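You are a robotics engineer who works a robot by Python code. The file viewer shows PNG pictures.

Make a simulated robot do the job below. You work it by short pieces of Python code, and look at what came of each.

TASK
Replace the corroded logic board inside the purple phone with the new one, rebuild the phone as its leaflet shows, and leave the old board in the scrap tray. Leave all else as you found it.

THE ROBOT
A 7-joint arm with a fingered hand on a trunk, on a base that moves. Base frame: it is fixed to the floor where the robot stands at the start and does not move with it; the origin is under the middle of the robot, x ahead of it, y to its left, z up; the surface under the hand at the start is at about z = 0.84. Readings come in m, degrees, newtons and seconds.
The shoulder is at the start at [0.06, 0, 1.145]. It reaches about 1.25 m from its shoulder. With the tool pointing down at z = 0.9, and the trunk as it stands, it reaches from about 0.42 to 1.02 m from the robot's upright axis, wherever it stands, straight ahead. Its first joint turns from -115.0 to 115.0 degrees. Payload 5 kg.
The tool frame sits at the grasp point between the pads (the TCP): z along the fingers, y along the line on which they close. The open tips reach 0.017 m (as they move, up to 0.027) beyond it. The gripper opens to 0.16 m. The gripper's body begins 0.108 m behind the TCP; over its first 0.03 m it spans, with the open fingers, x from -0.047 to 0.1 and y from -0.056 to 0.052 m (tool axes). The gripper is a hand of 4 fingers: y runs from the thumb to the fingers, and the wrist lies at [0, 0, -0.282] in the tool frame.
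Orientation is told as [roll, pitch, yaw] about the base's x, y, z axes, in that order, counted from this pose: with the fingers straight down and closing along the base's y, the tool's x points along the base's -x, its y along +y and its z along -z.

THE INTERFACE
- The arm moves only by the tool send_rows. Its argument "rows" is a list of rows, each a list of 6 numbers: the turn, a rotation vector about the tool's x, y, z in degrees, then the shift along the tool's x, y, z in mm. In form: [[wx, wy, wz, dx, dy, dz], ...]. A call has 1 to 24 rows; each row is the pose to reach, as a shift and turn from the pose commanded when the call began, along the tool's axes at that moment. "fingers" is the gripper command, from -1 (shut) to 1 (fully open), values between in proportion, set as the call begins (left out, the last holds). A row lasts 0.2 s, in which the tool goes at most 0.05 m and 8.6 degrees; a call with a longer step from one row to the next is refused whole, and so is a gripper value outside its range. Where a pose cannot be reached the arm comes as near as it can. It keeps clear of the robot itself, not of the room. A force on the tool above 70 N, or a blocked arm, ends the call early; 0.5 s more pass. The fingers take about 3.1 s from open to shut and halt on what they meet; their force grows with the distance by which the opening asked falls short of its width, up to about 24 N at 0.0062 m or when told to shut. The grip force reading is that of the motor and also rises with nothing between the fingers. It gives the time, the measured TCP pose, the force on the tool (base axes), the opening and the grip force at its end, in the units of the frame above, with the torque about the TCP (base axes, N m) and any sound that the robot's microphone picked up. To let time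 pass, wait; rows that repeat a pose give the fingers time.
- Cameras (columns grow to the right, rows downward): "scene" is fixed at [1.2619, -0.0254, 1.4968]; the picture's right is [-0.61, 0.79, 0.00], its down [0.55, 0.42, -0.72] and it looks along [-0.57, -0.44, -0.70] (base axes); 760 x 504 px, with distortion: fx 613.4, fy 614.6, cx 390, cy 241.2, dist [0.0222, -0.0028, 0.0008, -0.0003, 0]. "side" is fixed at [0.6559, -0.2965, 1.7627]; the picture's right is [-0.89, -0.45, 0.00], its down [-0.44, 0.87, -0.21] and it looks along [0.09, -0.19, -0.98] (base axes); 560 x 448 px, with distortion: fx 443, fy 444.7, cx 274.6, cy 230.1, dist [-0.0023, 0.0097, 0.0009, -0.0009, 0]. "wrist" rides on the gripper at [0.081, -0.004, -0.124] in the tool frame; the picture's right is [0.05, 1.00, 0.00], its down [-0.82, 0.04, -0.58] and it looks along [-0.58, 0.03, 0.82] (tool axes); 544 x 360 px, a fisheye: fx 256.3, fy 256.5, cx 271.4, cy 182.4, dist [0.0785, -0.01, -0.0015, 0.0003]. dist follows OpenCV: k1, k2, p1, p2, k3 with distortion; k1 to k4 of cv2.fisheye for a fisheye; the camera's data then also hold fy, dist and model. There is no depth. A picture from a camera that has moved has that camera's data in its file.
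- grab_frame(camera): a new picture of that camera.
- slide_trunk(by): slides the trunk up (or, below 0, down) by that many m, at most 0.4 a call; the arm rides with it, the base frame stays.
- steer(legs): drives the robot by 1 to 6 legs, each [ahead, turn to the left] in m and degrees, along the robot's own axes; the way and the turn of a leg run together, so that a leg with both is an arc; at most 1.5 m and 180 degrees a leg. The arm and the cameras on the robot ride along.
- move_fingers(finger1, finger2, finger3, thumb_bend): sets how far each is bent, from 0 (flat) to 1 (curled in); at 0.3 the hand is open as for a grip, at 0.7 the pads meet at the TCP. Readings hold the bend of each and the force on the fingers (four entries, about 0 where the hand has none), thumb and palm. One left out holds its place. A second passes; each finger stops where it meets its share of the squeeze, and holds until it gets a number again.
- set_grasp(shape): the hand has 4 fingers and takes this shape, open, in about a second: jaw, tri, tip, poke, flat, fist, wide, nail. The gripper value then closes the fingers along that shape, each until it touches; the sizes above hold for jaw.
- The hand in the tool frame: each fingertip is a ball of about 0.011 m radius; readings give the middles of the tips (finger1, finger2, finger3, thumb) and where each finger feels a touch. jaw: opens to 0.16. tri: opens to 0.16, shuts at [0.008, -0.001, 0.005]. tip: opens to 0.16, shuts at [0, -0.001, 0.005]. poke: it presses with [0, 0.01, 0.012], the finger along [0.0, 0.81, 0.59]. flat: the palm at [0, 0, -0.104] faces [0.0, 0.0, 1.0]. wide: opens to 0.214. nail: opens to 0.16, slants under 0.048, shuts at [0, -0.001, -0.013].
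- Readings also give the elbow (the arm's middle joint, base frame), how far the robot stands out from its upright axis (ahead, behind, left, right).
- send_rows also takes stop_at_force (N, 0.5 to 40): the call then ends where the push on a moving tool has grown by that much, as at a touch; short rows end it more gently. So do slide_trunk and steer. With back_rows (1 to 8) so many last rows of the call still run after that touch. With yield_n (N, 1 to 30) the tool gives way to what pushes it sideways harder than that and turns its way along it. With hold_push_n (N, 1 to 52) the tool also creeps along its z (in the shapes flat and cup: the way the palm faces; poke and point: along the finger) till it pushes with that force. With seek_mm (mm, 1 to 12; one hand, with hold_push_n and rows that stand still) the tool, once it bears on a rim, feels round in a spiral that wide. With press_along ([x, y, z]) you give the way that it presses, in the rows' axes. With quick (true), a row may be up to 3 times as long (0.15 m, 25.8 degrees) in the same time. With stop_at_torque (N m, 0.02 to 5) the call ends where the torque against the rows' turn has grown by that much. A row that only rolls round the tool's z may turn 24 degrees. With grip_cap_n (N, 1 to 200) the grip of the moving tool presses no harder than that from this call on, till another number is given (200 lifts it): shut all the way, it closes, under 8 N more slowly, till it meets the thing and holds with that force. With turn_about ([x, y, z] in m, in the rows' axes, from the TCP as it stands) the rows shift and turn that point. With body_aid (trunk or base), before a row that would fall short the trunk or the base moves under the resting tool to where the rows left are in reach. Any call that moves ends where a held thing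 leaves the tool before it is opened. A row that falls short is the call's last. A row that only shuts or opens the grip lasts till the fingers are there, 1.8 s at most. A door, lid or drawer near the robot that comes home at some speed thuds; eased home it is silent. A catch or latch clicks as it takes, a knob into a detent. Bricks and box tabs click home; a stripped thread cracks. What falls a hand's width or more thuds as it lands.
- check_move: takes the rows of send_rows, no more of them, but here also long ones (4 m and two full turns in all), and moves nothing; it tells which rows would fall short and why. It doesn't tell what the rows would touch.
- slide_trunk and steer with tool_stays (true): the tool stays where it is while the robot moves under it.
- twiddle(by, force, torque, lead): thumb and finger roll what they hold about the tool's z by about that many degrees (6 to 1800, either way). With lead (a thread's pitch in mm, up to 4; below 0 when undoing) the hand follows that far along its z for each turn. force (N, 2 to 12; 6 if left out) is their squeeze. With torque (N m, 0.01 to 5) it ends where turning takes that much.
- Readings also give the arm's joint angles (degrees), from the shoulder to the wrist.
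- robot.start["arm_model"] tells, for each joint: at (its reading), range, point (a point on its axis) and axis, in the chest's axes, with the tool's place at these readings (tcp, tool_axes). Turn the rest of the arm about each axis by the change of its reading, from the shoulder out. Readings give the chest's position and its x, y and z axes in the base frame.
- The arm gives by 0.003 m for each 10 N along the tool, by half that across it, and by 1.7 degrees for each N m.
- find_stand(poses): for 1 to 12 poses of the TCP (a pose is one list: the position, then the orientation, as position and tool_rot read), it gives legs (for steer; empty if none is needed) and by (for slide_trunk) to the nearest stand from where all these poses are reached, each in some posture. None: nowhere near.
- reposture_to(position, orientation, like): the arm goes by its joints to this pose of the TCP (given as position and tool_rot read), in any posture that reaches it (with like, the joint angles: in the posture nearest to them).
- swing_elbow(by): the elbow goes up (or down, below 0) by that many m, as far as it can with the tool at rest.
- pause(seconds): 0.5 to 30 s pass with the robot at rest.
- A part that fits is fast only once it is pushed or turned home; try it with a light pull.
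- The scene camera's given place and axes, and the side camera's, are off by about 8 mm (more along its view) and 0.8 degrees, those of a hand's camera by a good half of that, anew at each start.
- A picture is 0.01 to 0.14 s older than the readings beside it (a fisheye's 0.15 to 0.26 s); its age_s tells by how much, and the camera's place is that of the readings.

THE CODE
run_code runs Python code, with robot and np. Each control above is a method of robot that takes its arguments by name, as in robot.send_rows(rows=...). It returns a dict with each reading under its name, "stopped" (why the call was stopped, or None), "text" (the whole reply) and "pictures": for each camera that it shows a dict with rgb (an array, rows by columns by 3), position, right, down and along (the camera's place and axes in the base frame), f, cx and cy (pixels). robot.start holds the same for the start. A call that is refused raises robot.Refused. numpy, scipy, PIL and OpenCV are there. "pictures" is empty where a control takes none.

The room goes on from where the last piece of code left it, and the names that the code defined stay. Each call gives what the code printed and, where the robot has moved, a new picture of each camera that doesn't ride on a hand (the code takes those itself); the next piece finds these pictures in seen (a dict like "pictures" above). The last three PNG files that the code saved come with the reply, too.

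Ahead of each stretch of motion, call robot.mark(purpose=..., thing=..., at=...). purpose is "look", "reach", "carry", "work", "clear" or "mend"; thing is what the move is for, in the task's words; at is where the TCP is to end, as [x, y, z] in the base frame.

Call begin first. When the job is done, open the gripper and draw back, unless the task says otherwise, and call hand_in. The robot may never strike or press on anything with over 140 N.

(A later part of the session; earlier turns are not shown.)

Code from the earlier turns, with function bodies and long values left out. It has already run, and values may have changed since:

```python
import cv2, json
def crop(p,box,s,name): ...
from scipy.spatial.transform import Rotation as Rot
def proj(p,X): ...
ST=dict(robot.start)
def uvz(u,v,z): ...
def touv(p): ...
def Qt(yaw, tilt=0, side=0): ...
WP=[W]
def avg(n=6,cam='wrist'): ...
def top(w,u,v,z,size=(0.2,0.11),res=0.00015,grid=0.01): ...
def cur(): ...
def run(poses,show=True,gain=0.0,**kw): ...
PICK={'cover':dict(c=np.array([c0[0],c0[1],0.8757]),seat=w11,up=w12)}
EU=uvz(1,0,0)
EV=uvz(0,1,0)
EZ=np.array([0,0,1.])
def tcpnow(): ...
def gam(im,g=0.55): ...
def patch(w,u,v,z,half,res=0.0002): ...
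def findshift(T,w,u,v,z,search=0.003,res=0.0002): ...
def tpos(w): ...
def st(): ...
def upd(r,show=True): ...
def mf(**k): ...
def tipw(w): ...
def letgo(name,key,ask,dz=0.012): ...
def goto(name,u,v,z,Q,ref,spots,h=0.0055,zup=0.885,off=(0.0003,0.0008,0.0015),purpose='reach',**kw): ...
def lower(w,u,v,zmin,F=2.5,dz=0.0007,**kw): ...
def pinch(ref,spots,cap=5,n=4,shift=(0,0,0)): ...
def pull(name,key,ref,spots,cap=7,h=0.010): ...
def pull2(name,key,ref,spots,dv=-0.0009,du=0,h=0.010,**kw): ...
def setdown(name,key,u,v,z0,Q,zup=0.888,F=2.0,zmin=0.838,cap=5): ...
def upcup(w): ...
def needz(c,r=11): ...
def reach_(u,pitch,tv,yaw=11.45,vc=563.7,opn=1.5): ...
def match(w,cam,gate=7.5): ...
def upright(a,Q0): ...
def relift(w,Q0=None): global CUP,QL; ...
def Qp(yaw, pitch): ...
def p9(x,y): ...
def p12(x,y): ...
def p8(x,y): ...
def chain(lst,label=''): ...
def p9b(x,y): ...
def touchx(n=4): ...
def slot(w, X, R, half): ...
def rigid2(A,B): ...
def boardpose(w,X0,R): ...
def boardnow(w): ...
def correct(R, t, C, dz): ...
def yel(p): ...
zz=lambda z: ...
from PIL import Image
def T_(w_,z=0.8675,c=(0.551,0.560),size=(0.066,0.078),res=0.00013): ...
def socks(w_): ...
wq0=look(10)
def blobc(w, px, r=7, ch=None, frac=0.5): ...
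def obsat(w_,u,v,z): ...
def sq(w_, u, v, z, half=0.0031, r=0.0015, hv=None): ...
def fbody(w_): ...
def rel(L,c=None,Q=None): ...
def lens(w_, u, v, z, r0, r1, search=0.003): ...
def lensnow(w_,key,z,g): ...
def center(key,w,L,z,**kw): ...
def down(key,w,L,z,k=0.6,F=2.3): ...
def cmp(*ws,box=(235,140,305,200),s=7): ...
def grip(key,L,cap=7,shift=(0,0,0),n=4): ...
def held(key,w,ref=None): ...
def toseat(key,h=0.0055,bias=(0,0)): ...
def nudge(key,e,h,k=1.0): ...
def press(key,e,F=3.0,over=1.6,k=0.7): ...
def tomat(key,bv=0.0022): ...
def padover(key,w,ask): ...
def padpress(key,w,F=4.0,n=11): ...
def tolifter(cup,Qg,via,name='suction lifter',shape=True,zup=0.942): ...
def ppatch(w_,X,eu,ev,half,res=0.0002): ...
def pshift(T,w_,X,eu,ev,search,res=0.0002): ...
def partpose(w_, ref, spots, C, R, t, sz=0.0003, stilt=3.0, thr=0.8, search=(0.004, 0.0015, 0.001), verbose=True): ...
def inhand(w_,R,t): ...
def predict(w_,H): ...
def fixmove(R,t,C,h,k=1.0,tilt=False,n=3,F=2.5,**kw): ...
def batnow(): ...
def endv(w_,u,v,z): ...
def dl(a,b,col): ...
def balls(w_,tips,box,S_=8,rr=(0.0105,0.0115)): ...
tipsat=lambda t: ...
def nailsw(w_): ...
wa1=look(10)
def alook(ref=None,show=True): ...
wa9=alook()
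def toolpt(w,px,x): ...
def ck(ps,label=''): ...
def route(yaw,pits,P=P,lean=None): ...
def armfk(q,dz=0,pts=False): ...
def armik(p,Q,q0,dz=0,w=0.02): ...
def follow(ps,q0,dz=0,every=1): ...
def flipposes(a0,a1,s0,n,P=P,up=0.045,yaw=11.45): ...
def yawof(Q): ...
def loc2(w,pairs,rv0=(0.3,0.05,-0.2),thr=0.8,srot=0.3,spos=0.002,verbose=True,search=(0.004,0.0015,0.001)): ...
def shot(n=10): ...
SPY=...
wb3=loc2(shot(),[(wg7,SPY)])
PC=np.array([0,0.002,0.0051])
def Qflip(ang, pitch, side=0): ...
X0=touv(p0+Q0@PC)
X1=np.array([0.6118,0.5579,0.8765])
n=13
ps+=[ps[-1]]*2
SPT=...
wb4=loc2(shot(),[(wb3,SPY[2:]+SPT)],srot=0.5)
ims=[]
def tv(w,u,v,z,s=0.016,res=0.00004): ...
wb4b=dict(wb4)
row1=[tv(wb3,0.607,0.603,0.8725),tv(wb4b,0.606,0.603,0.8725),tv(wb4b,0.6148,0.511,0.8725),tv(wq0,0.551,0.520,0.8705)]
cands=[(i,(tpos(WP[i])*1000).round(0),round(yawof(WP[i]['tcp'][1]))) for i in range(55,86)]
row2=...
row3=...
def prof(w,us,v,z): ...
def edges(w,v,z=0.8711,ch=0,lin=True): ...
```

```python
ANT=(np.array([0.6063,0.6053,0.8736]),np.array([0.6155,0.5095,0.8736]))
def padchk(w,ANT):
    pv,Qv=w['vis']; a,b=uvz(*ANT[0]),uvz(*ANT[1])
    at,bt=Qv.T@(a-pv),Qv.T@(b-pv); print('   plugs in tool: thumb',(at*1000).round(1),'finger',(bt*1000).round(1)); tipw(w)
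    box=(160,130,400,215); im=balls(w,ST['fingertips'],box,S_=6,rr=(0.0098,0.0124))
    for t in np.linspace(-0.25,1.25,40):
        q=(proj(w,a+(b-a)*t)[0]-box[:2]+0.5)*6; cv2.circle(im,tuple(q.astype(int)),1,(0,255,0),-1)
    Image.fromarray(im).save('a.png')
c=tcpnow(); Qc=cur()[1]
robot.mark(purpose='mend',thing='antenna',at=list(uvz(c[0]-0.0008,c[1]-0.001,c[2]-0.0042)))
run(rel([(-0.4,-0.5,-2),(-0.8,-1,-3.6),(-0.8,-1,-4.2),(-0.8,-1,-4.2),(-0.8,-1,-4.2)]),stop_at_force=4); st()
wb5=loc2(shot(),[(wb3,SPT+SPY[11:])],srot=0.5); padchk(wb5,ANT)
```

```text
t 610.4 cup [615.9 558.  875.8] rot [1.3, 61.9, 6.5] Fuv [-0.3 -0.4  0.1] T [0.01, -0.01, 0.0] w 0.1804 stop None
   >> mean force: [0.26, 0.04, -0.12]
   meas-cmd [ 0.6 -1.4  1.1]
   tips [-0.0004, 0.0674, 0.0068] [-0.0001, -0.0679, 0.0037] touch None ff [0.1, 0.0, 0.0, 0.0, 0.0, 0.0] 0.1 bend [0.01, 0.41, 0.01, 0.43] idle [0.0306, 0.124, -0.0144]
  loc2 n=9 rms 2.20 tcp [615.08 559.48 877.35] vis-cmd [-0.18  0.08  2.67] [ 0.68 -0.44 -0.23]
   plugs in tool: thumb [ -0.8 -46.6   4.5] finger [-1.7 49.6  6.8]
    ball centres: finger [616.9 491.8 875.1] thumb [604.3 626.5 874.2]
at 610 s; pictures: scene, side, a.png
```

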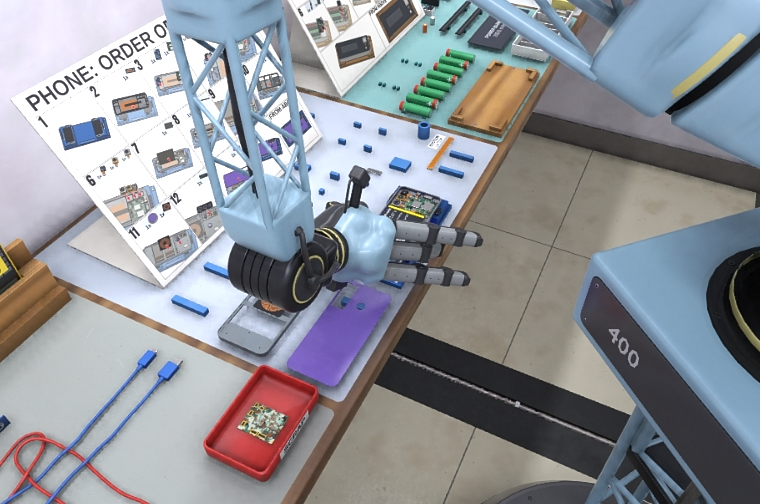

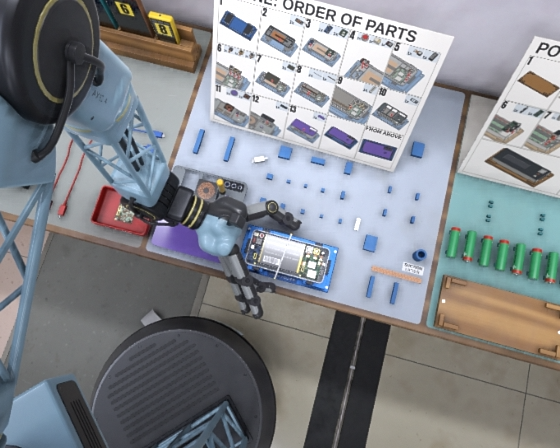

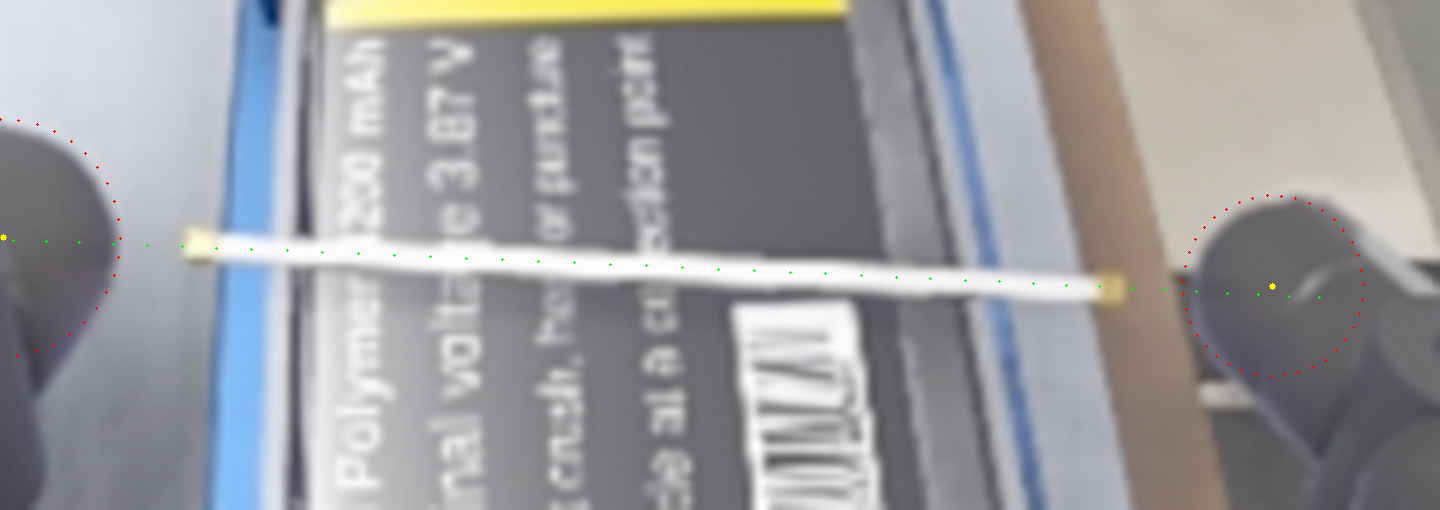

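```python
mf(finger2=0.467,thumb_bend=0.472)
wb6=loc2(shot(),[(wb3,SPT+SPY[11:])],srot=0.5); padchk(wb6,ANT)
```

```text
t 611.7 cup [615.9 558.  876. ] rot [1.3, 61.9, 6.6] Fuv [-0.5  0.2  0.3] T [0.02, 0.01, 0.0] w 0.168 stop None
   >> mean force: [-0.14, 0.11, 0.34]
   tips [0.0001, 0.0615, 0.0062] [0.0004, -0.0555, 0.0024] touch [None, [-0.001, 0.0516, 0.008], None, [-0.0004, -0.0464, 0.0065]] ff [0.1, 4.8, 0.0, 0.0, 4.5, 0.0] 5.0 bend [0.01, 0.45, 0.01, 0.47] idle [0.0306, 0.124, -0.0144]
  loc2 n=10 rms 2.05 tcp [615.1  559.5  877.34] vis-cmd [-0.16  0.11  2.66] [ 0.56 -0.31 -0.18]
   plugs in tool: thumb [ -0.8 -46.6   4.6] finger [-1.6 49.7  6.7]
    ball centres: finger [616.5 497.7 875.6] thumb [606.7 614.4 875.6]
    contact [614.3 507.4 873.6]
    contact [604.5 604.9 873.1]
at 612 s; pictures: scene, side, a.png
```

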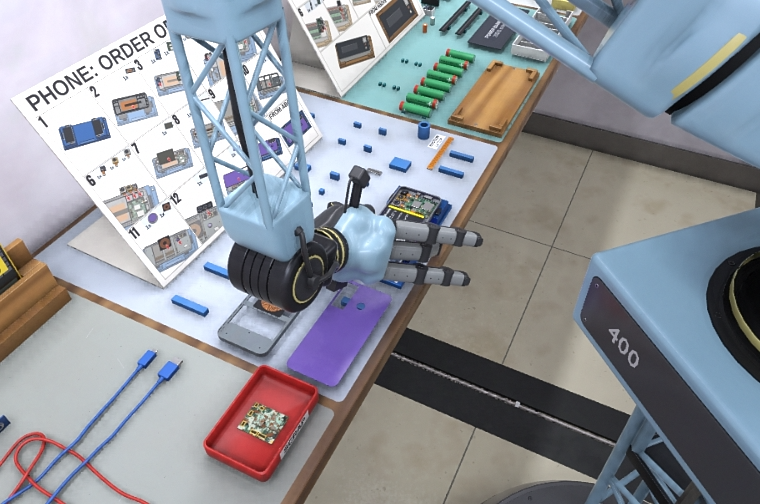

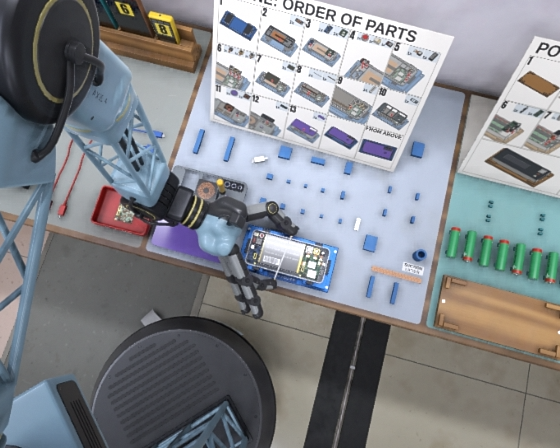

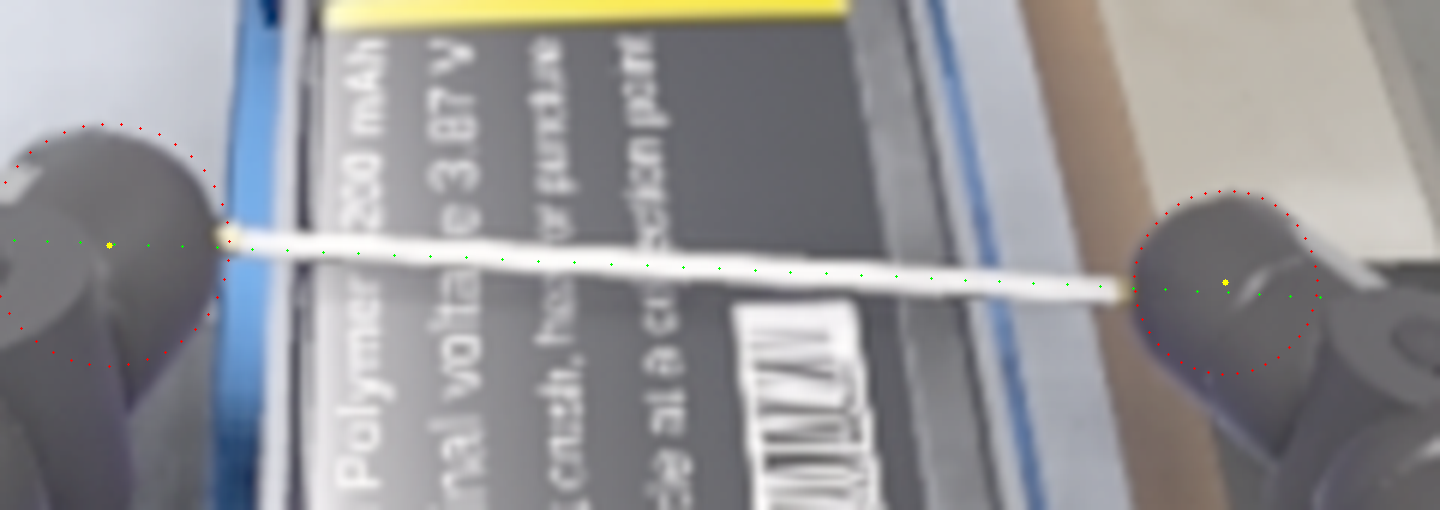

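```python
AC=np.array([-0.0007,0.0026,0.007])
def flipway(s0,n,up=0.03,a1=-60,X1=(0.612,0.561,0.8795)):
    p0,Q0=cur(); X0=touv(p0+Q0@AC); X1=np.array(X1); out=[]
    for i in range(1,n+1):
        f=i/n; g=f-0.35*np.sin(2*np.pi*f)/(2*np.pi); b=np.sin(np.pi*g)
        X=X0+(X1-X0)*g+np.array([0,0,up*np.sin(np.pi*f)**0.8])
        Q=Qflip(6.15+5.3*g,62+(a1-62)*g,s0*b); out.append((uvz(*X)-Q@AC,Q))
    return out
def backway(s0,n,a0=-60,up=0.025):
    out=[]
    for i in range(1,n+1):
        f=i/n; Q=Qflip(11.45,a0*(1-f),s0*np.sin(np.pi*f)); out.append((uvz(0.612,0.561+0.022*f,0.8795+up*f)-Q@AC,Q))
    return out
for s0 in (0,5,8,11,14,17,20):
    ps=flipway(s0,22); ck(ps,f's0={s0}')
for s0 in (8,11,14):
  for s1 in (0,10,20):
    ps=flipway(s0,11)+backway(s1,6); ps+=[(uvz(0.6,0.55,0.91),Qt(a)) for a in (-10,-33,-55,-78.5)]; ck(ps,f's0={s0} back {s1}')
```

```text
s0=0 | would fall short: row 14, 15, 16, 17, 18, 19, 20, 21, 22 (row 14: the arm would meet the robot's body; short by 0.001 m and 7.0 degrees; another posture of the arm reaches the last pose; with body_aid the robot looks for a place from which the rows are in reac
s0=5 | would fall short: row 14, 15, 16, 17, 18, 19, 20, 21, 22 (row 14: the arm would meet the robot's body; short by 0.001 m and 7.0 degrees; another posture of the arm reaches the last pose; with body_aid the robot looks for a place from which the rows are in reac
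s0=8 | every row is in reach
s0=11 | every row is in reach
s0=14 | every row is in reach
s0=17 | every row is in reach
s0=20 | every row is in reach
s0=8 back 0 | every row is in reach
s0=8 back 10 | every row is in reach
s0=8 back 20 | every row is in reach
s0=11 back 0 | every row is in reach
s0=11 back 10 | every row is in reach
s0=11 back 20 | every row is in reach
s0=14 back 0 | every row is in reach
s0=14 back 10 | every row is in reach
s0=14 back 20 | every row is in reach
at 612 s; pictures: scene, side
```

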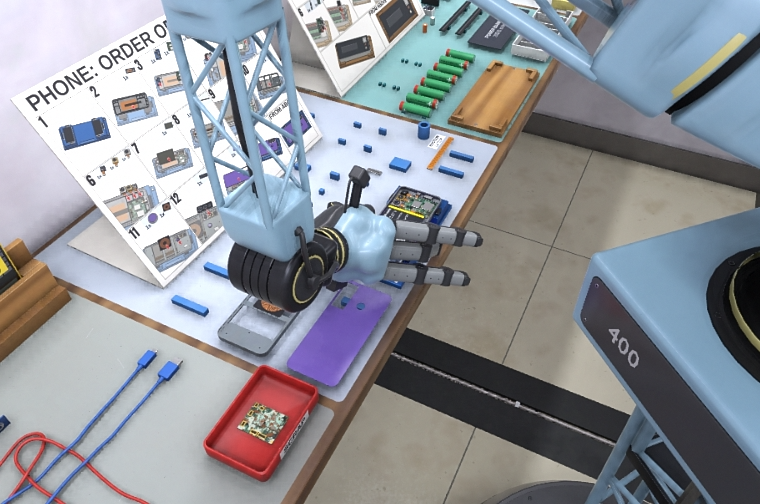

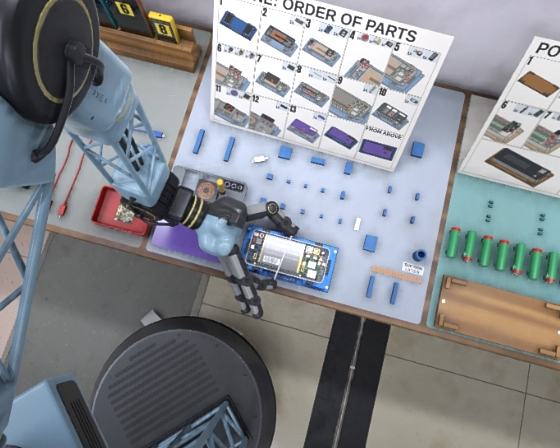

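```python
ps=flipway(14,22); ps+=[ps[-1]]*2
print(max(np.degrees(np.linalg.norm(Rot.from_matrix(a[1].T@b[1]).as_rotvec())) for a,b in zip([cur()]+ps,ps)))
robot.mark(purpose='mend',thing='antenna',at=list(ps[-1][0]))
run(ps,stop_at_force=8); st(); print(ST['joint angles'])
wb7=loc2(shot(),[(wb3,SPT+SPY[11:]),(wb4,SPT)],srot=0.7); tipw(wb7)
Image.fromarray(gam(wb7['rgb'],0.7)).resize((1360,900),Image.LANCZOS).save('full.png')
```

```text
7.48414944369362
t 612.4 cup [616.3 558.1 875.2] rot [1.7, 61.8, 6.7] Fuv [ 0.3 -0.3 -0.1] T [-0.01, 0.04, 0.0] w 0.1698 stop stopped in row 1: the held thing left the tool; the commanded pose is now the measured one
   >> stopped in row 1: the held thing left the tool; the commanded pose is now the measured one
   tips [0.0, 0.0571, 0.0064] [0.0004, -0.0591, 0.0056] touch None ff [0.0, 0.0, 0.0, 0.0, 0.0, 0.0] 0.0 bend [0.01, 0.46, 0.01, 0.48] idle [0.0306, 0.124, -0.0144]
[48.0, 61.1, 2.8, 122.6, 93.9, -64.1, 93.6]
  loc2 n=10 rms 3.81 tcp [613.19 558.62 877.17] vis-cmd [-3.08  0.47  1.97] [ 5.9   0.26 -0.03]
    ball centres: finger [613.8 501.3 880.8] thumb [601.7 616.1 868. ]
at 612 s; pictures: scene, side, full.png
```

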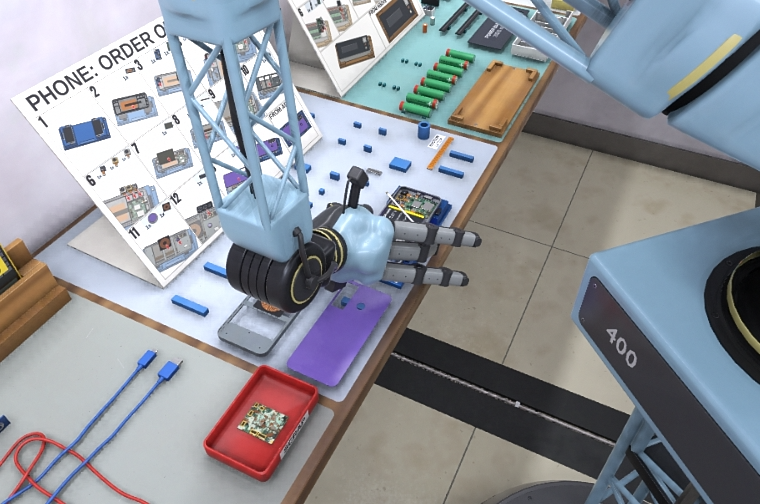

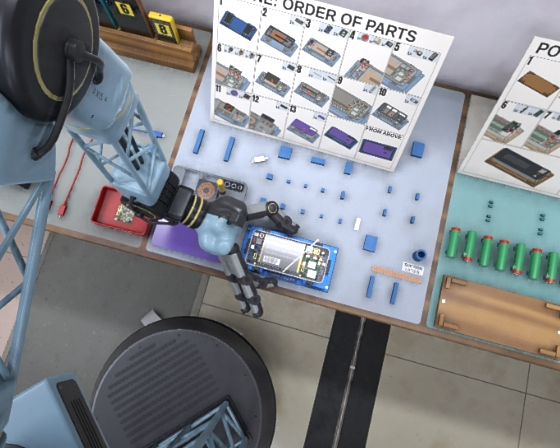

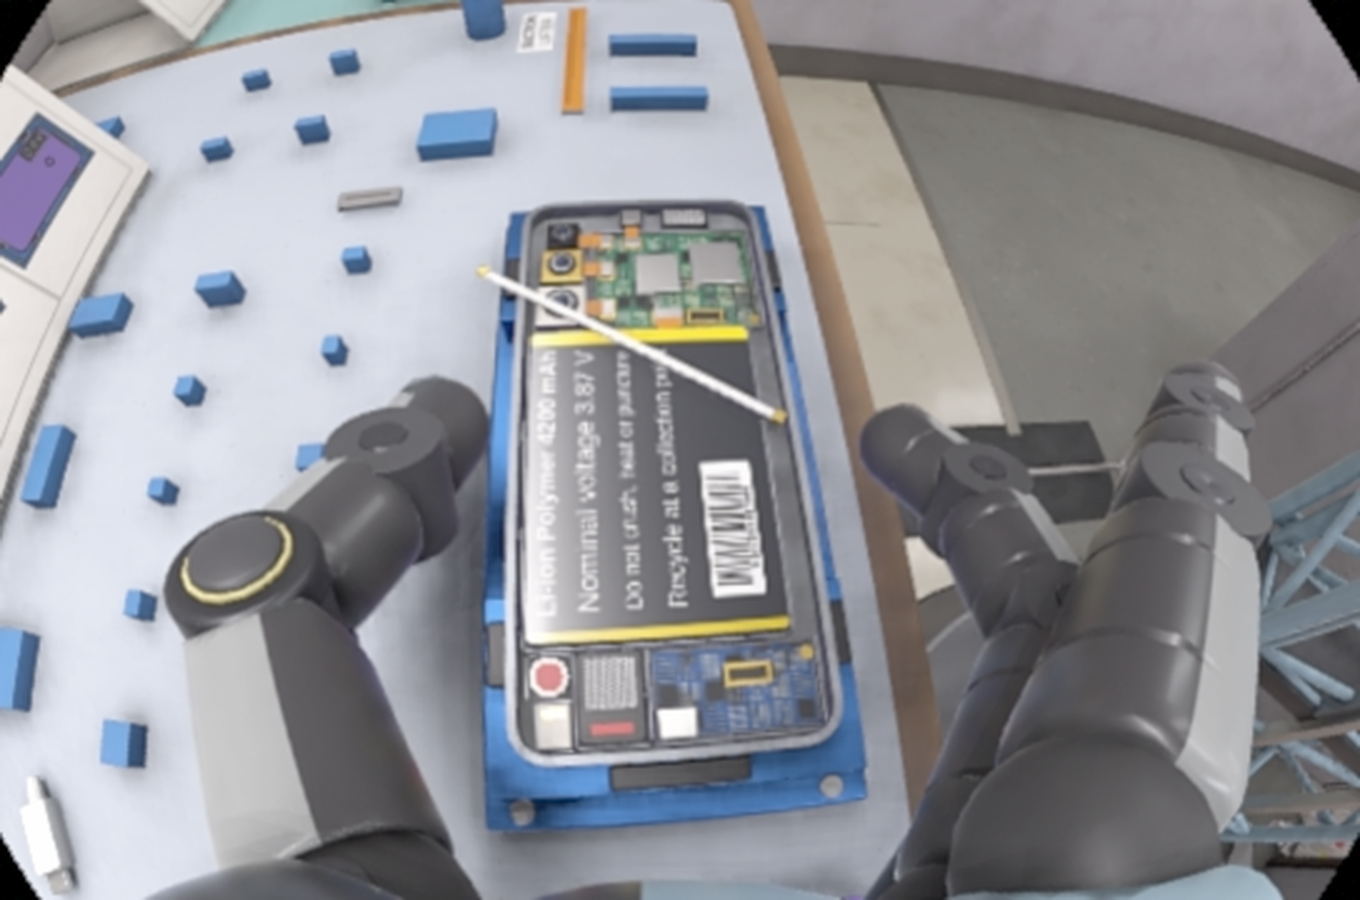

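```python
upd(robot.pause(seconds=0.5)); st()
wb8=loc2(shot(24),[(wb4,SPT+SPY[11:]+SPY[8:11])],rv0=(0.5,-0.3,-0.2),srot=0.5); tipw(wb8)
Image.fromarray(gam(top(wb8,0.585,0.565,0.8725,size=(0.13,0.125),res=0.000125),0.8)).save('a.png')
sd=avg(16,'side'); sc=avg(16,'scene')
Image.fromarray(np.hstack([np.array(crop(sd,(260,220,350,300),8,'b.png')),np.array(crop(sc,(365,165,455,245),8,'b.png'))])).save('b.png')
```

```text
t 613.0 cup [616.4 557.9 875.8] rot [1.5, 61.8, 6.6] Fuv [ 0.6 -0.3 -0.8] T [0.0, -0.01, 0.0] w 0.1698 stop None
   >> mean force: [-0.26, 0.47, 0.3]
   tips [0.0, 0.0571, 0.0064] [0.0004, -0.0591, 0.0056] touch None ff [0.0, 0.1, 0.0, 0.0, 0.0, 0.0] 0.0 bend [0.01, 0.46, 0.01, 0.48] idle [0.0306, 0.124, -0.0144]
  loc2 n=18 rms 0.93 tcp [615.5  559.99 877.15] vis-cmd [-0.76  1.84  1.95] [ 0.49  0.26 -0.08]
    ball centres: finger [616.2 502.6 875.5] thumb [603.9 618.1 873.5]
at 613 s; pictures: scene, side, a.png, b.png
```

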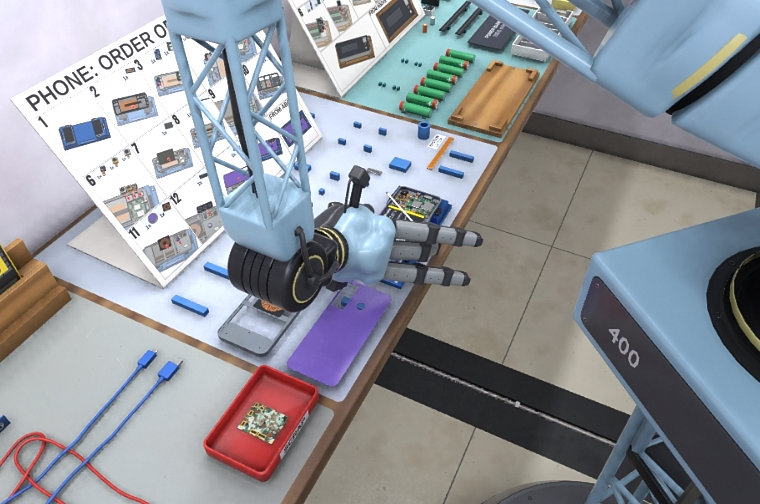

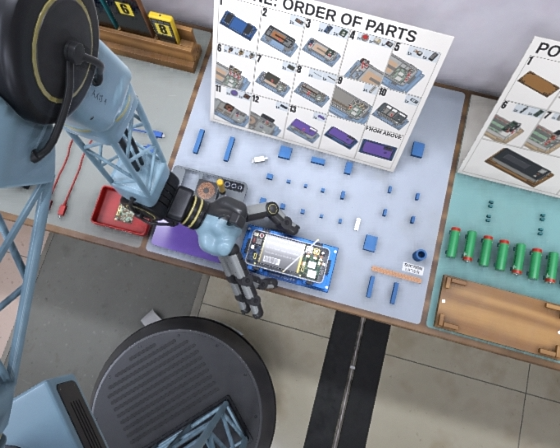

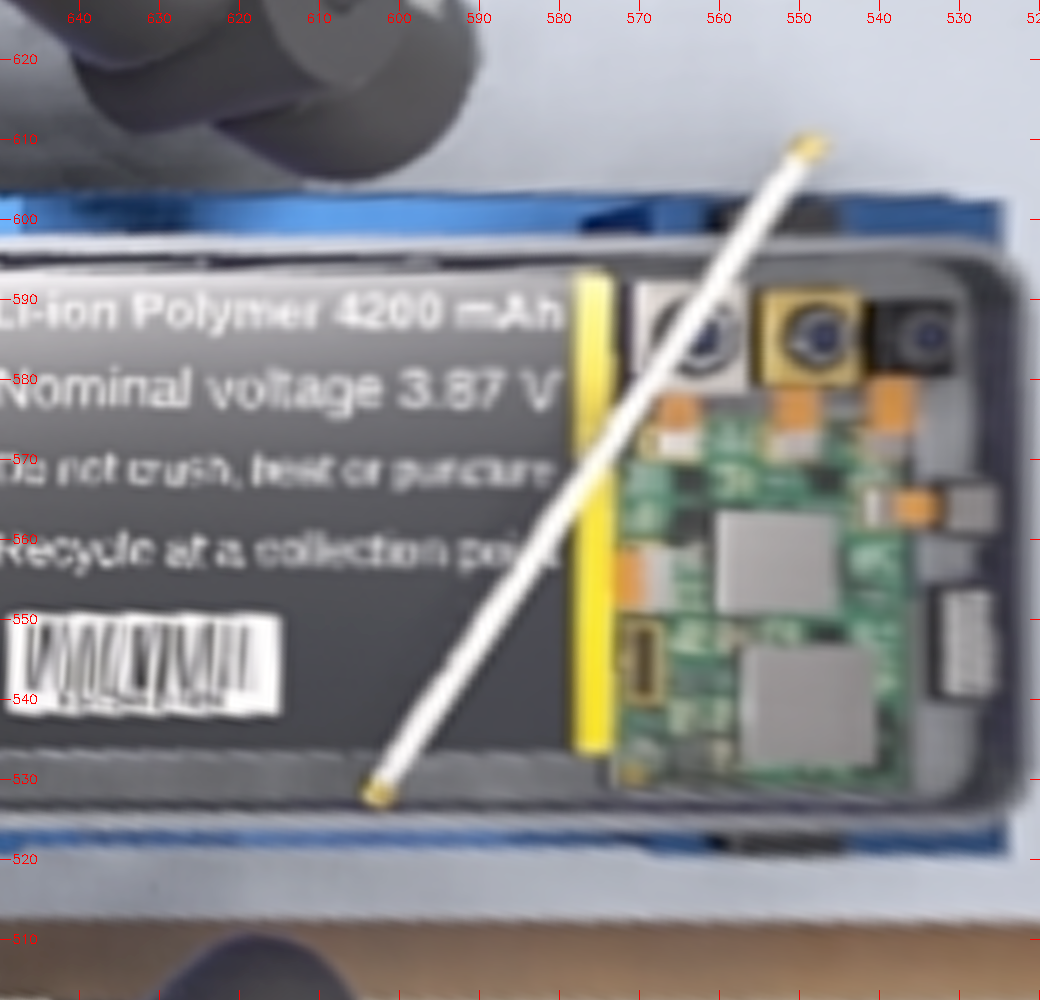

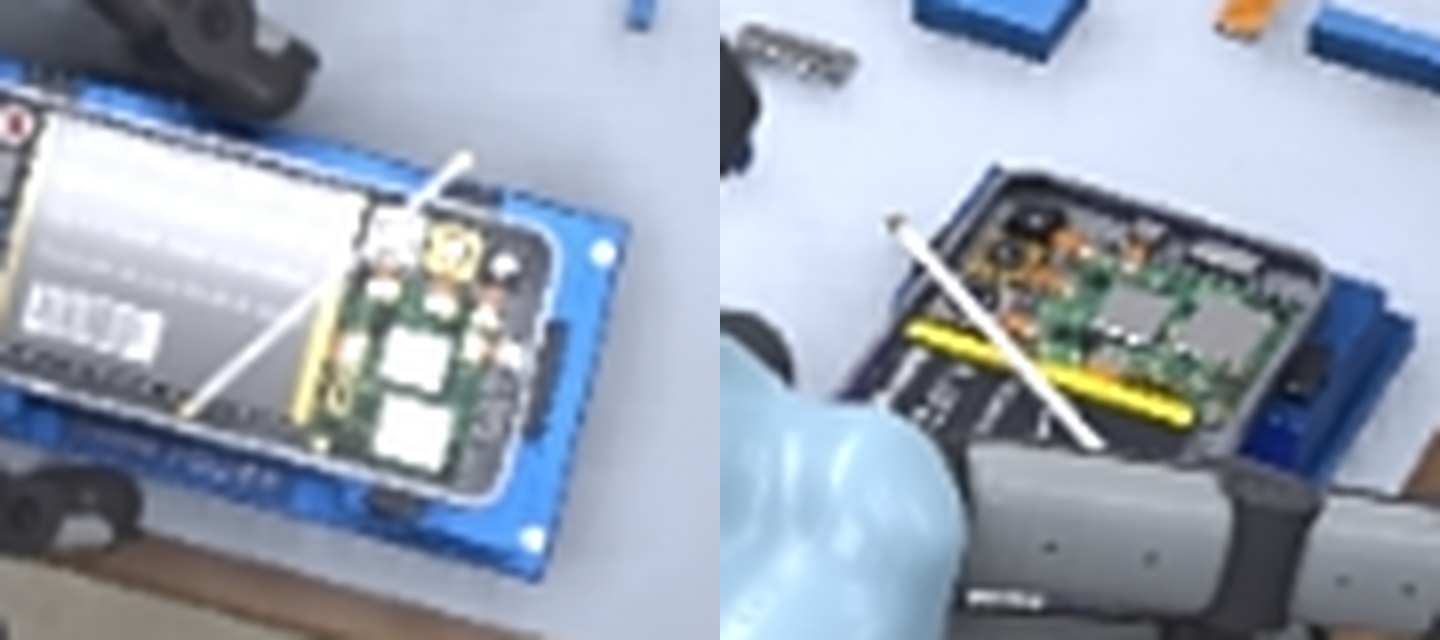

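```python
def along(w,A,B,s0,z,half=0.007,res=0.00004):
    A=np.array(A);B=np.array(B); d=(B-A)/np.linalg.norm(B-A); nrm=np.array([d[1],-d[0]]); cam=touv(w['position'])
    c=A+d*s0
    if (cam[:2]-c)@nrm<0: nrm=-nrm
    a=np.arange(-half,half,res); S,N=np.meshgrid(a,a)   # rows downward = toward the camera
    U=c[0]+S*d[0]+N*nrm[0]; V=c[1]+S*d[1]+N*nrm[1]
    X=U[...,None]*EU+V[...,None]*EV+z*EZ; uv=proj(w,X.reshape(-1,3)).reshape(len(a),len(a),2).astype(np.float32)
    im=np.clip(cv2.remap(w['rgb'].astype(np.float32),uv[...,0],uv[...,1],cv2.INTER_LANCZOS4),0,255).astype(np.uint8).copy()
    m=len(a)//2
    for k in range(-6,7): cv2.line(im,(0,m+k*25),(8 if k else 30,m+k*25),(255,0,0),1); cv2.line(im,(len(a)-(8 if k else 30),m+k*25),(len(a),m+k*25),(255,0,0),1)
    print('tan across %.2f along %.2f'%(((cam[:2]-c)@nrm)/(cam[2]-z),((cam[:2]-c)@d)/(cam[2]-z)))
    return im
def centreline(w,A,B,z,ss):
    A=np.array(A);B=np.array(B); d=(B-A)/np.linalg.norm(B-A); nrm=np.array([d[1],-d[0]]); out=[]
    t=np.arange(-0.0045,0.0045,0.00005)
    for s in ss:
        Pq=A+d*s+t[:,None]*nrm; X=np.array([uvz(a,b,z) for a,b in Pq]); uv=proj(w,X).astype(np.float32)
        p=cv2.remap(w['rgb'].astype(np.float32),uv[None,:,0],uv[None,:,1],cv2.INTER_CUBIC)[0].min(1)
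        k=np.argmax(np.convolve(p,np.ones(40)/40,'same')); pk=p[max(0,k-8):k+9].mean(); bl=np.median(p[max(0,k-65):max(1,k-48)]); br=np.median(p[min(k+48,len(p)-1):k+65]); i=k;j=k
        while i>0 and p[i]>(pk+bl)/2: i-=1
        while j<len(p)-1 and p[j]>(pk+br)/2: j+=1
        out.append(((t[i]+t[j])/2,t[j]-t[i],pk-max(bl,br)))
    out=np.array(out); ok=(out[:,2]>35)&(out[:,1]<0.0042); ss=np.array(ss)
    for it in range(3):
        c=np.polyfit(ss[ok],out[ok,0],1); e=out[:,0]-np.polyval(c,ss); ok&=np.abs(e)<max(0.00012,2*np.std(e[ok]))
    Ls=np.linalg.norm(B-A); A2=A+nrm*np.polyval(c,0); B2=B+nrm*np.polyval(c,Ls)
    print('   line',(A2*1000).round(2),(B2*1000).round(2),'n',ok.sum(),'width %.2f'%(np.median(out[ok,1])*1000),'sd %.2f'%(np.std(e[ok])*1000)); return A2,B2
A8,B8=centreline(wb8,(0.549,0.609),(0.6027,0.5283),0.8725,np.arange(0.005,0.094,0.001))
L8=np.linalg.norm(B8-A8)
A4,B4=centreline(wb4,(0.6058,0.6053),(0.615,0.5095),0.8725,np.arange(0.004,0.094,0.001))
A5,B5=centreline(wb5,(0.6058,0.6053),(0.615,0.5095),0.8725,np.arange(0.004,0.094,0.001))
r1=[along(wb8,A8,B8,0.002,0.8725),along(wb8,A8,B8,L8-0.002,0.8725),along(wb7,A8,B8,0.002,0.8725),along(wb7,A8,B8,L8-0.002,0.8725)]
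r2=[along(wb4,A4,B4,0.002,0.8725),along(wb4,A4,B4,0.094,0.8725),along(wb5,A5,B5,0.002,0.8725),along(wb5,A5,B5,0.094,0.8725)]
Image.fromarray(np.vstack([np.hstack(r1),np.hstack(r2)])).save('a.png')
```

```text
line [549.13 609.09] [602.96 528.47] n 83 width 3.10 sd 0.10
   line [605.83 605.3 ] [615.1  509.51] n 84 width 2.87 sd 0.13
   line [605.66 605.29] [615.2  509.52] n 83 width 2.90 sd 0.12
tan across 0.68 along 0.75
tan across 0.68 along 0.08
tan across 0.70 along 0.66
tan across 0.70 along -0.01
tan across 0.54 along 0.25
tan across 0.54 along -0.39
tan across 0.54 along 0.27
tan across 0.54 along -0.38
at 613 s; pictures: a.png
```

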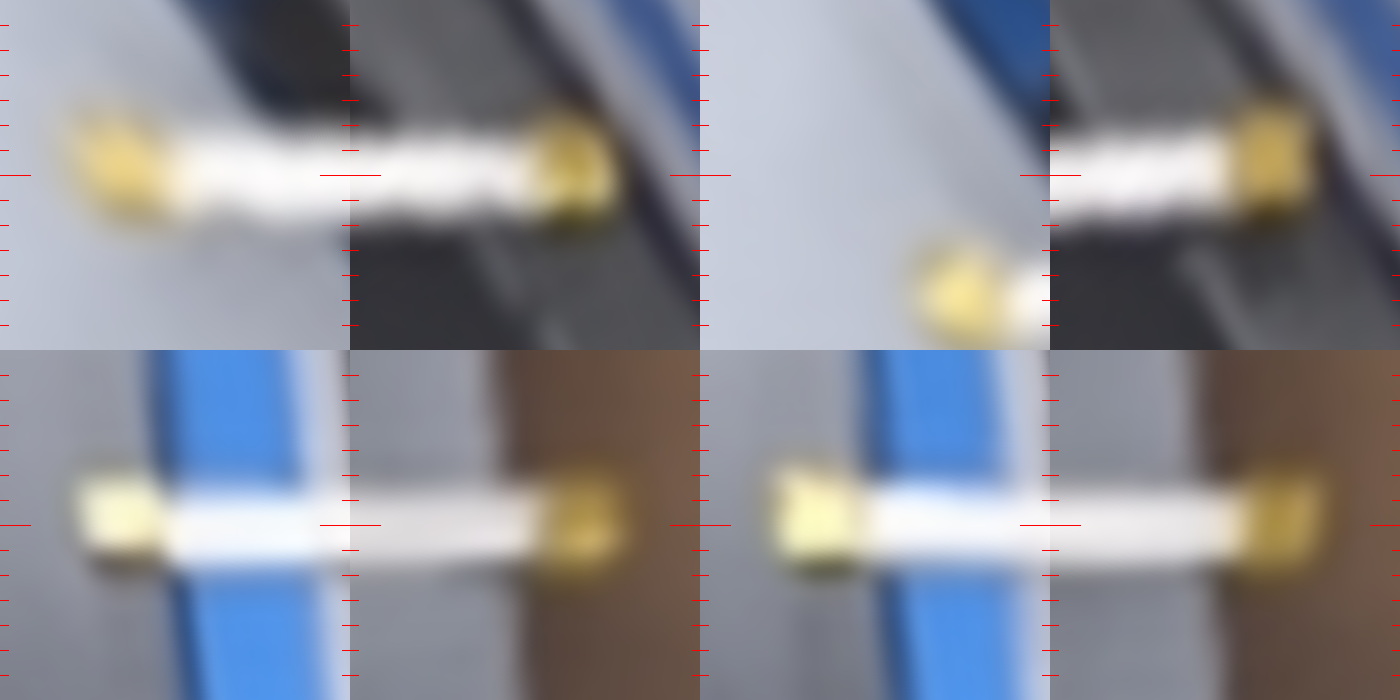

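```python
rows=[]; sel=[]
for i in range(0,74):
    w_=WP[i]; A=uvz(0.5679,0.5296,0.8692); B=uvz(0.663,0.5296,0.8692)
    sel.append((i,round(yawof(w_['tcp'][1])),(tpos(w_)*1000).round(0).astype(int).tolist()))
print(sel[25:66])
def pair(w_):
    A,B=centreline(w_,(0.5679,0.5296),(0.663,0.5296),0.8692,np.arange(0.006,0.09,0.001)); L=np.linalg.norm(B-A)
    return [along(w_,A,B,0.002,0.8692),along(w_,A,B,L-0.002,0.8692)]
def pair0(w_):
    A,B=np.array((0.5679,0.5296)),np.array((0.663,0.5296)); L=np.linalg.norm(B-A)
    return [along(w_,A,B,0.002,0.8692),along(w_,A,B,L-0.002,0.8692)]
ims=[]
for i in (64,65,69,72,61,55): ims+=pair0(WP[i])
Image.fromarray(gam(np.vstack([np.hstack(ims[k:k+4]) for k in (0,4,8)]),0.75)).save('a.png')
```

```text
Traceback (most recent call last):
  File "code337", line 4, in <module>
    sel.append((i,round(yawof(w_['tcp'][1])),(tpos(w_)*1000).round(0).astype(int).tolist()))
                                              ~~~~^^^^
  File "code69", line 2, in tpos
    def tpos(w): return touv(w['vis'][0])
                             ~^^^^^^^
KeyError: 'vis'
at 613 s; pictures: none, as the robot has not moved
```

```python
def pair0(w_):
    A,B=np.array((0.5679,0.5296)),np.array((0.663,0.5296)); L=np.linalg.norm(B-A)
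    return [along(w_,A,B,0.002,0.8692),along(w_,A,B,L-0.002,0.8692)]
print([(i,round(yawof(WP[i]['tcp'][1])),(tpos(WP[i])*1000).round(0).astype(int).tolist()) for i in range(35,56) if 'vis' in WP[i]])
ims=[]
for i in (64,65,69,72,61,55): ims+=pair0(WP[i])
Image.fromarray(gam(np.vstack([np.hstack(ims[k:k+4]) for k in (0,4,8)]),0.75)).save('a.png')
```

```text
[(35, -79, [768, 661, 909]), (36, -79, [768, 660, 904]), (37, -78, [780, 660, 910]), (38, -79, [560, 591, 936]), (39, -79, [565, 550, 925]), (40, -79, [563, 547, 919]), (41, -79, [563, 548, 926]), (42, -79, [564, 549, 919]), (43, -79, [564, 549, 921]), (44, -79, [338, 634, 931]), (45, -79, [338, 635, 914]), (46, -79, [339, 636, 893]), (47, -79, [340, 636, 941]), (48, -79, [340, 636, 942]), (49, -78, [564, 575, 903]), (50, -169, [568, 552, 888]), (51, -169, [565, 550, 869]), (52, -169, [566, 550, 869]), (53, -169, [566, 550, 897]), (54, -169, [564, 551, 887]), (55, -169, [564, 551, 887])]
tan across 0.45 along 0.29
tan across 0.45 along -0.30
tan across 0.48 along 0.16
tan across 0.48 along -0.45
tan across 0.47 along 0.14
tan across 0.47 along -0.47
tan across 0.71 along 0.16
tan across 0.71 along -0.49
tan across 0.13 along 0.51
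tan across 0.13 along -0.09
tan across 0.12 along 0.55
tan across 0.12 along -0.09
at 613 s; pictures: a.png
```

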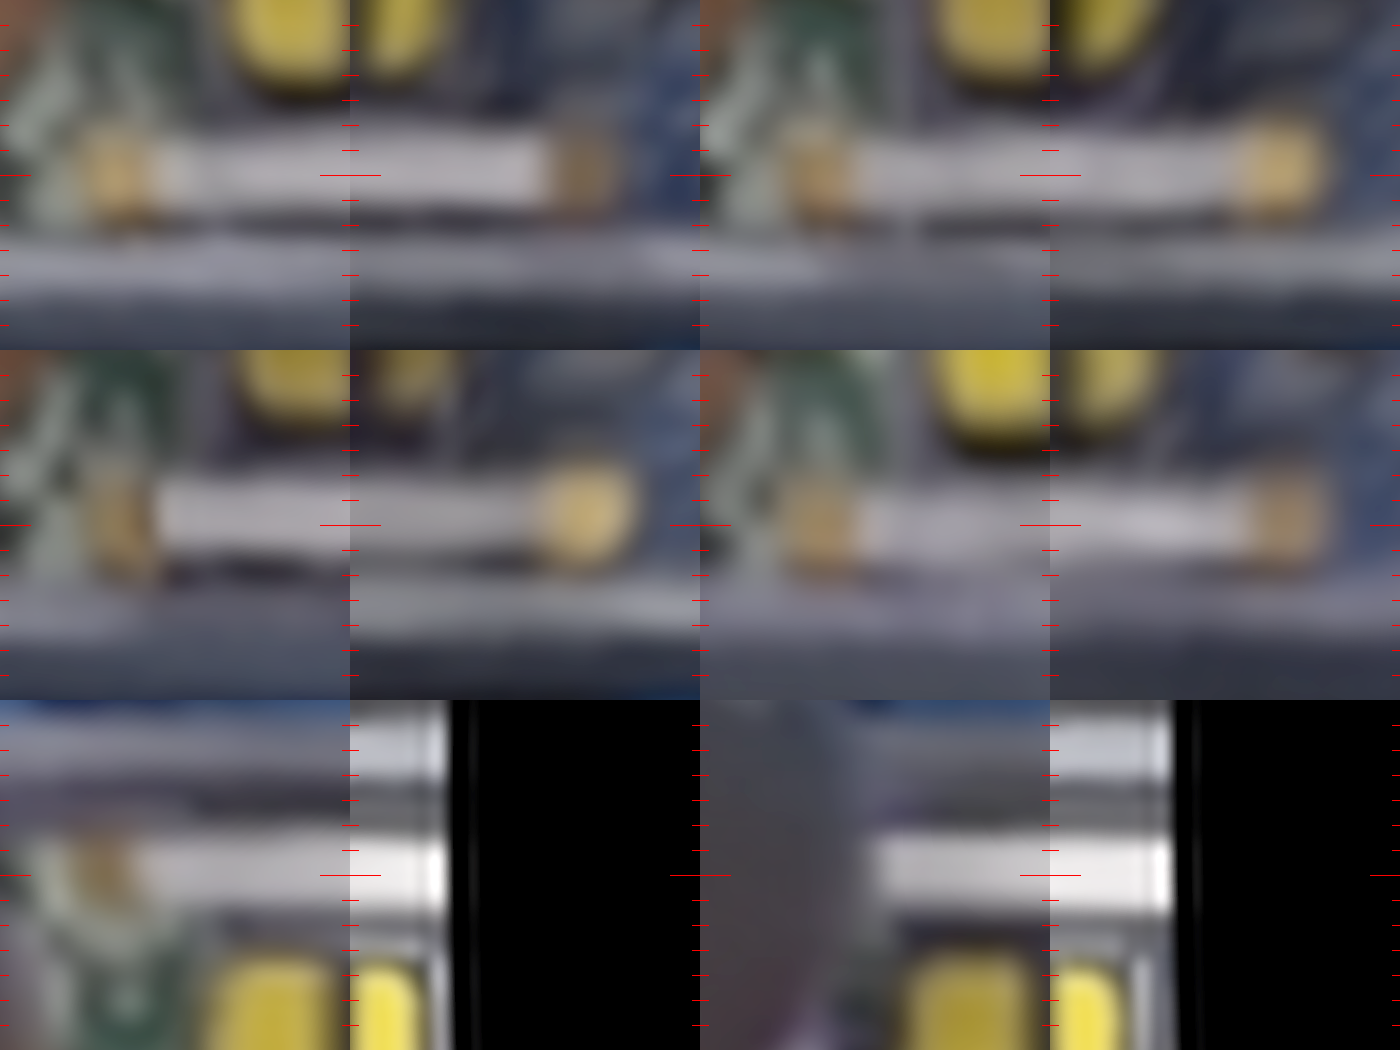

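```python
ims=[]
for w_,u0 in ((WP[82],None),(wa1,None),(WP[230],None),(wa9,None)):
    Image.fromarray(gam(top(w_,0.612,0.507,0.842,size=(0.13,0.024),res=0.0000833),0.75)).save('t.png'); ims.append(np.array(Image.open('t.png')))
Image.fromarray(np.vstack(ims)).save('a.png')
# end rims from the two opposite views
for nm,u in (('top end',0.522),('bottom end',0.682)):
    for w_ in (wb3,wb4):
        us=np.arange(u-0.007,u+0.007,0.00025); p=np.mean([prof(w_,us,v,0.8711).mean(1) for v in np.arange(0.579,0.585,0.001)],0); cam=touv(w_['position'])
        print(nm,'tan %.2f'%((cam[0]-u)/(cam[2]-0.871)),' '.join('%.1f:%d'%(a*1000,b) for a,b in list(zip(us,p))[::2]))
```

```text
top end tan -0.05 515.0:155 515.5:154 516.0:153 516.5:151 517.0:148 517.5:145 518.0:141 518.5:137 519.0:134 519.5:128 520.0:120 520.5:142 521.0:186 521.5:191 522.0:184 522.5:154 523.0:106 523.5:86 524.0:88 524.5:91 525.0:92 525.5:96 526.0:97 526.5:97 527.0:94 527.5:94 528.0:114 528.5:124 529.0:83
top end tan 1.14 515.0:200 515.5:200 516.0:201 516.5:202 517.0:201 517.5:195 518.0:188 518.5:173 519.0:159 519.5:142 520.0:118 520.5:100 521.0:78 521.5:63 522.0:54 522.5:46 523.0:46 523.5:45 524.0:43 524.5:43 525.0:46 525.5:51 526.0:63 526.5:77 527.0:91 527.5:106 528.0:113 528.5:110 529.0:98
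bottom end tan -1.16 675.0:112 675.5:117 676.0:122 676.5:124 677.0:124 677.5:121 678.0:116 678.5:113 679.0:106 679.5:95 680.0:85 680.5:75 681.0:64 681.5:65 682.0:76 682.5:95 683.0:123 683.5:147 684.0:166 684.5:179 685.0:180 685.5:180 686.0:180 686.5:180 687.0:179 687.5:179 688.0:179 688.5:178 689.0:177
bottom end tan 0.03 675.0:118 675.5:119 676.0:122 676.5:123 677.0:121 677.5:117 678.0:111 678.5:110 679.0:108 679.5:97 680.0:91 680.5:95 681.0:80 681.5:88 682.0:150 682.5:188 683.0:198 683.5:191 684.0:145 684.5:101 685.0:93 685.5:104 686.0:109 686.5:113 687.0:118 687.5:125 688.0:133 688.5:140 689.0:144
at 613 s; pictures: t.png, a.png
```

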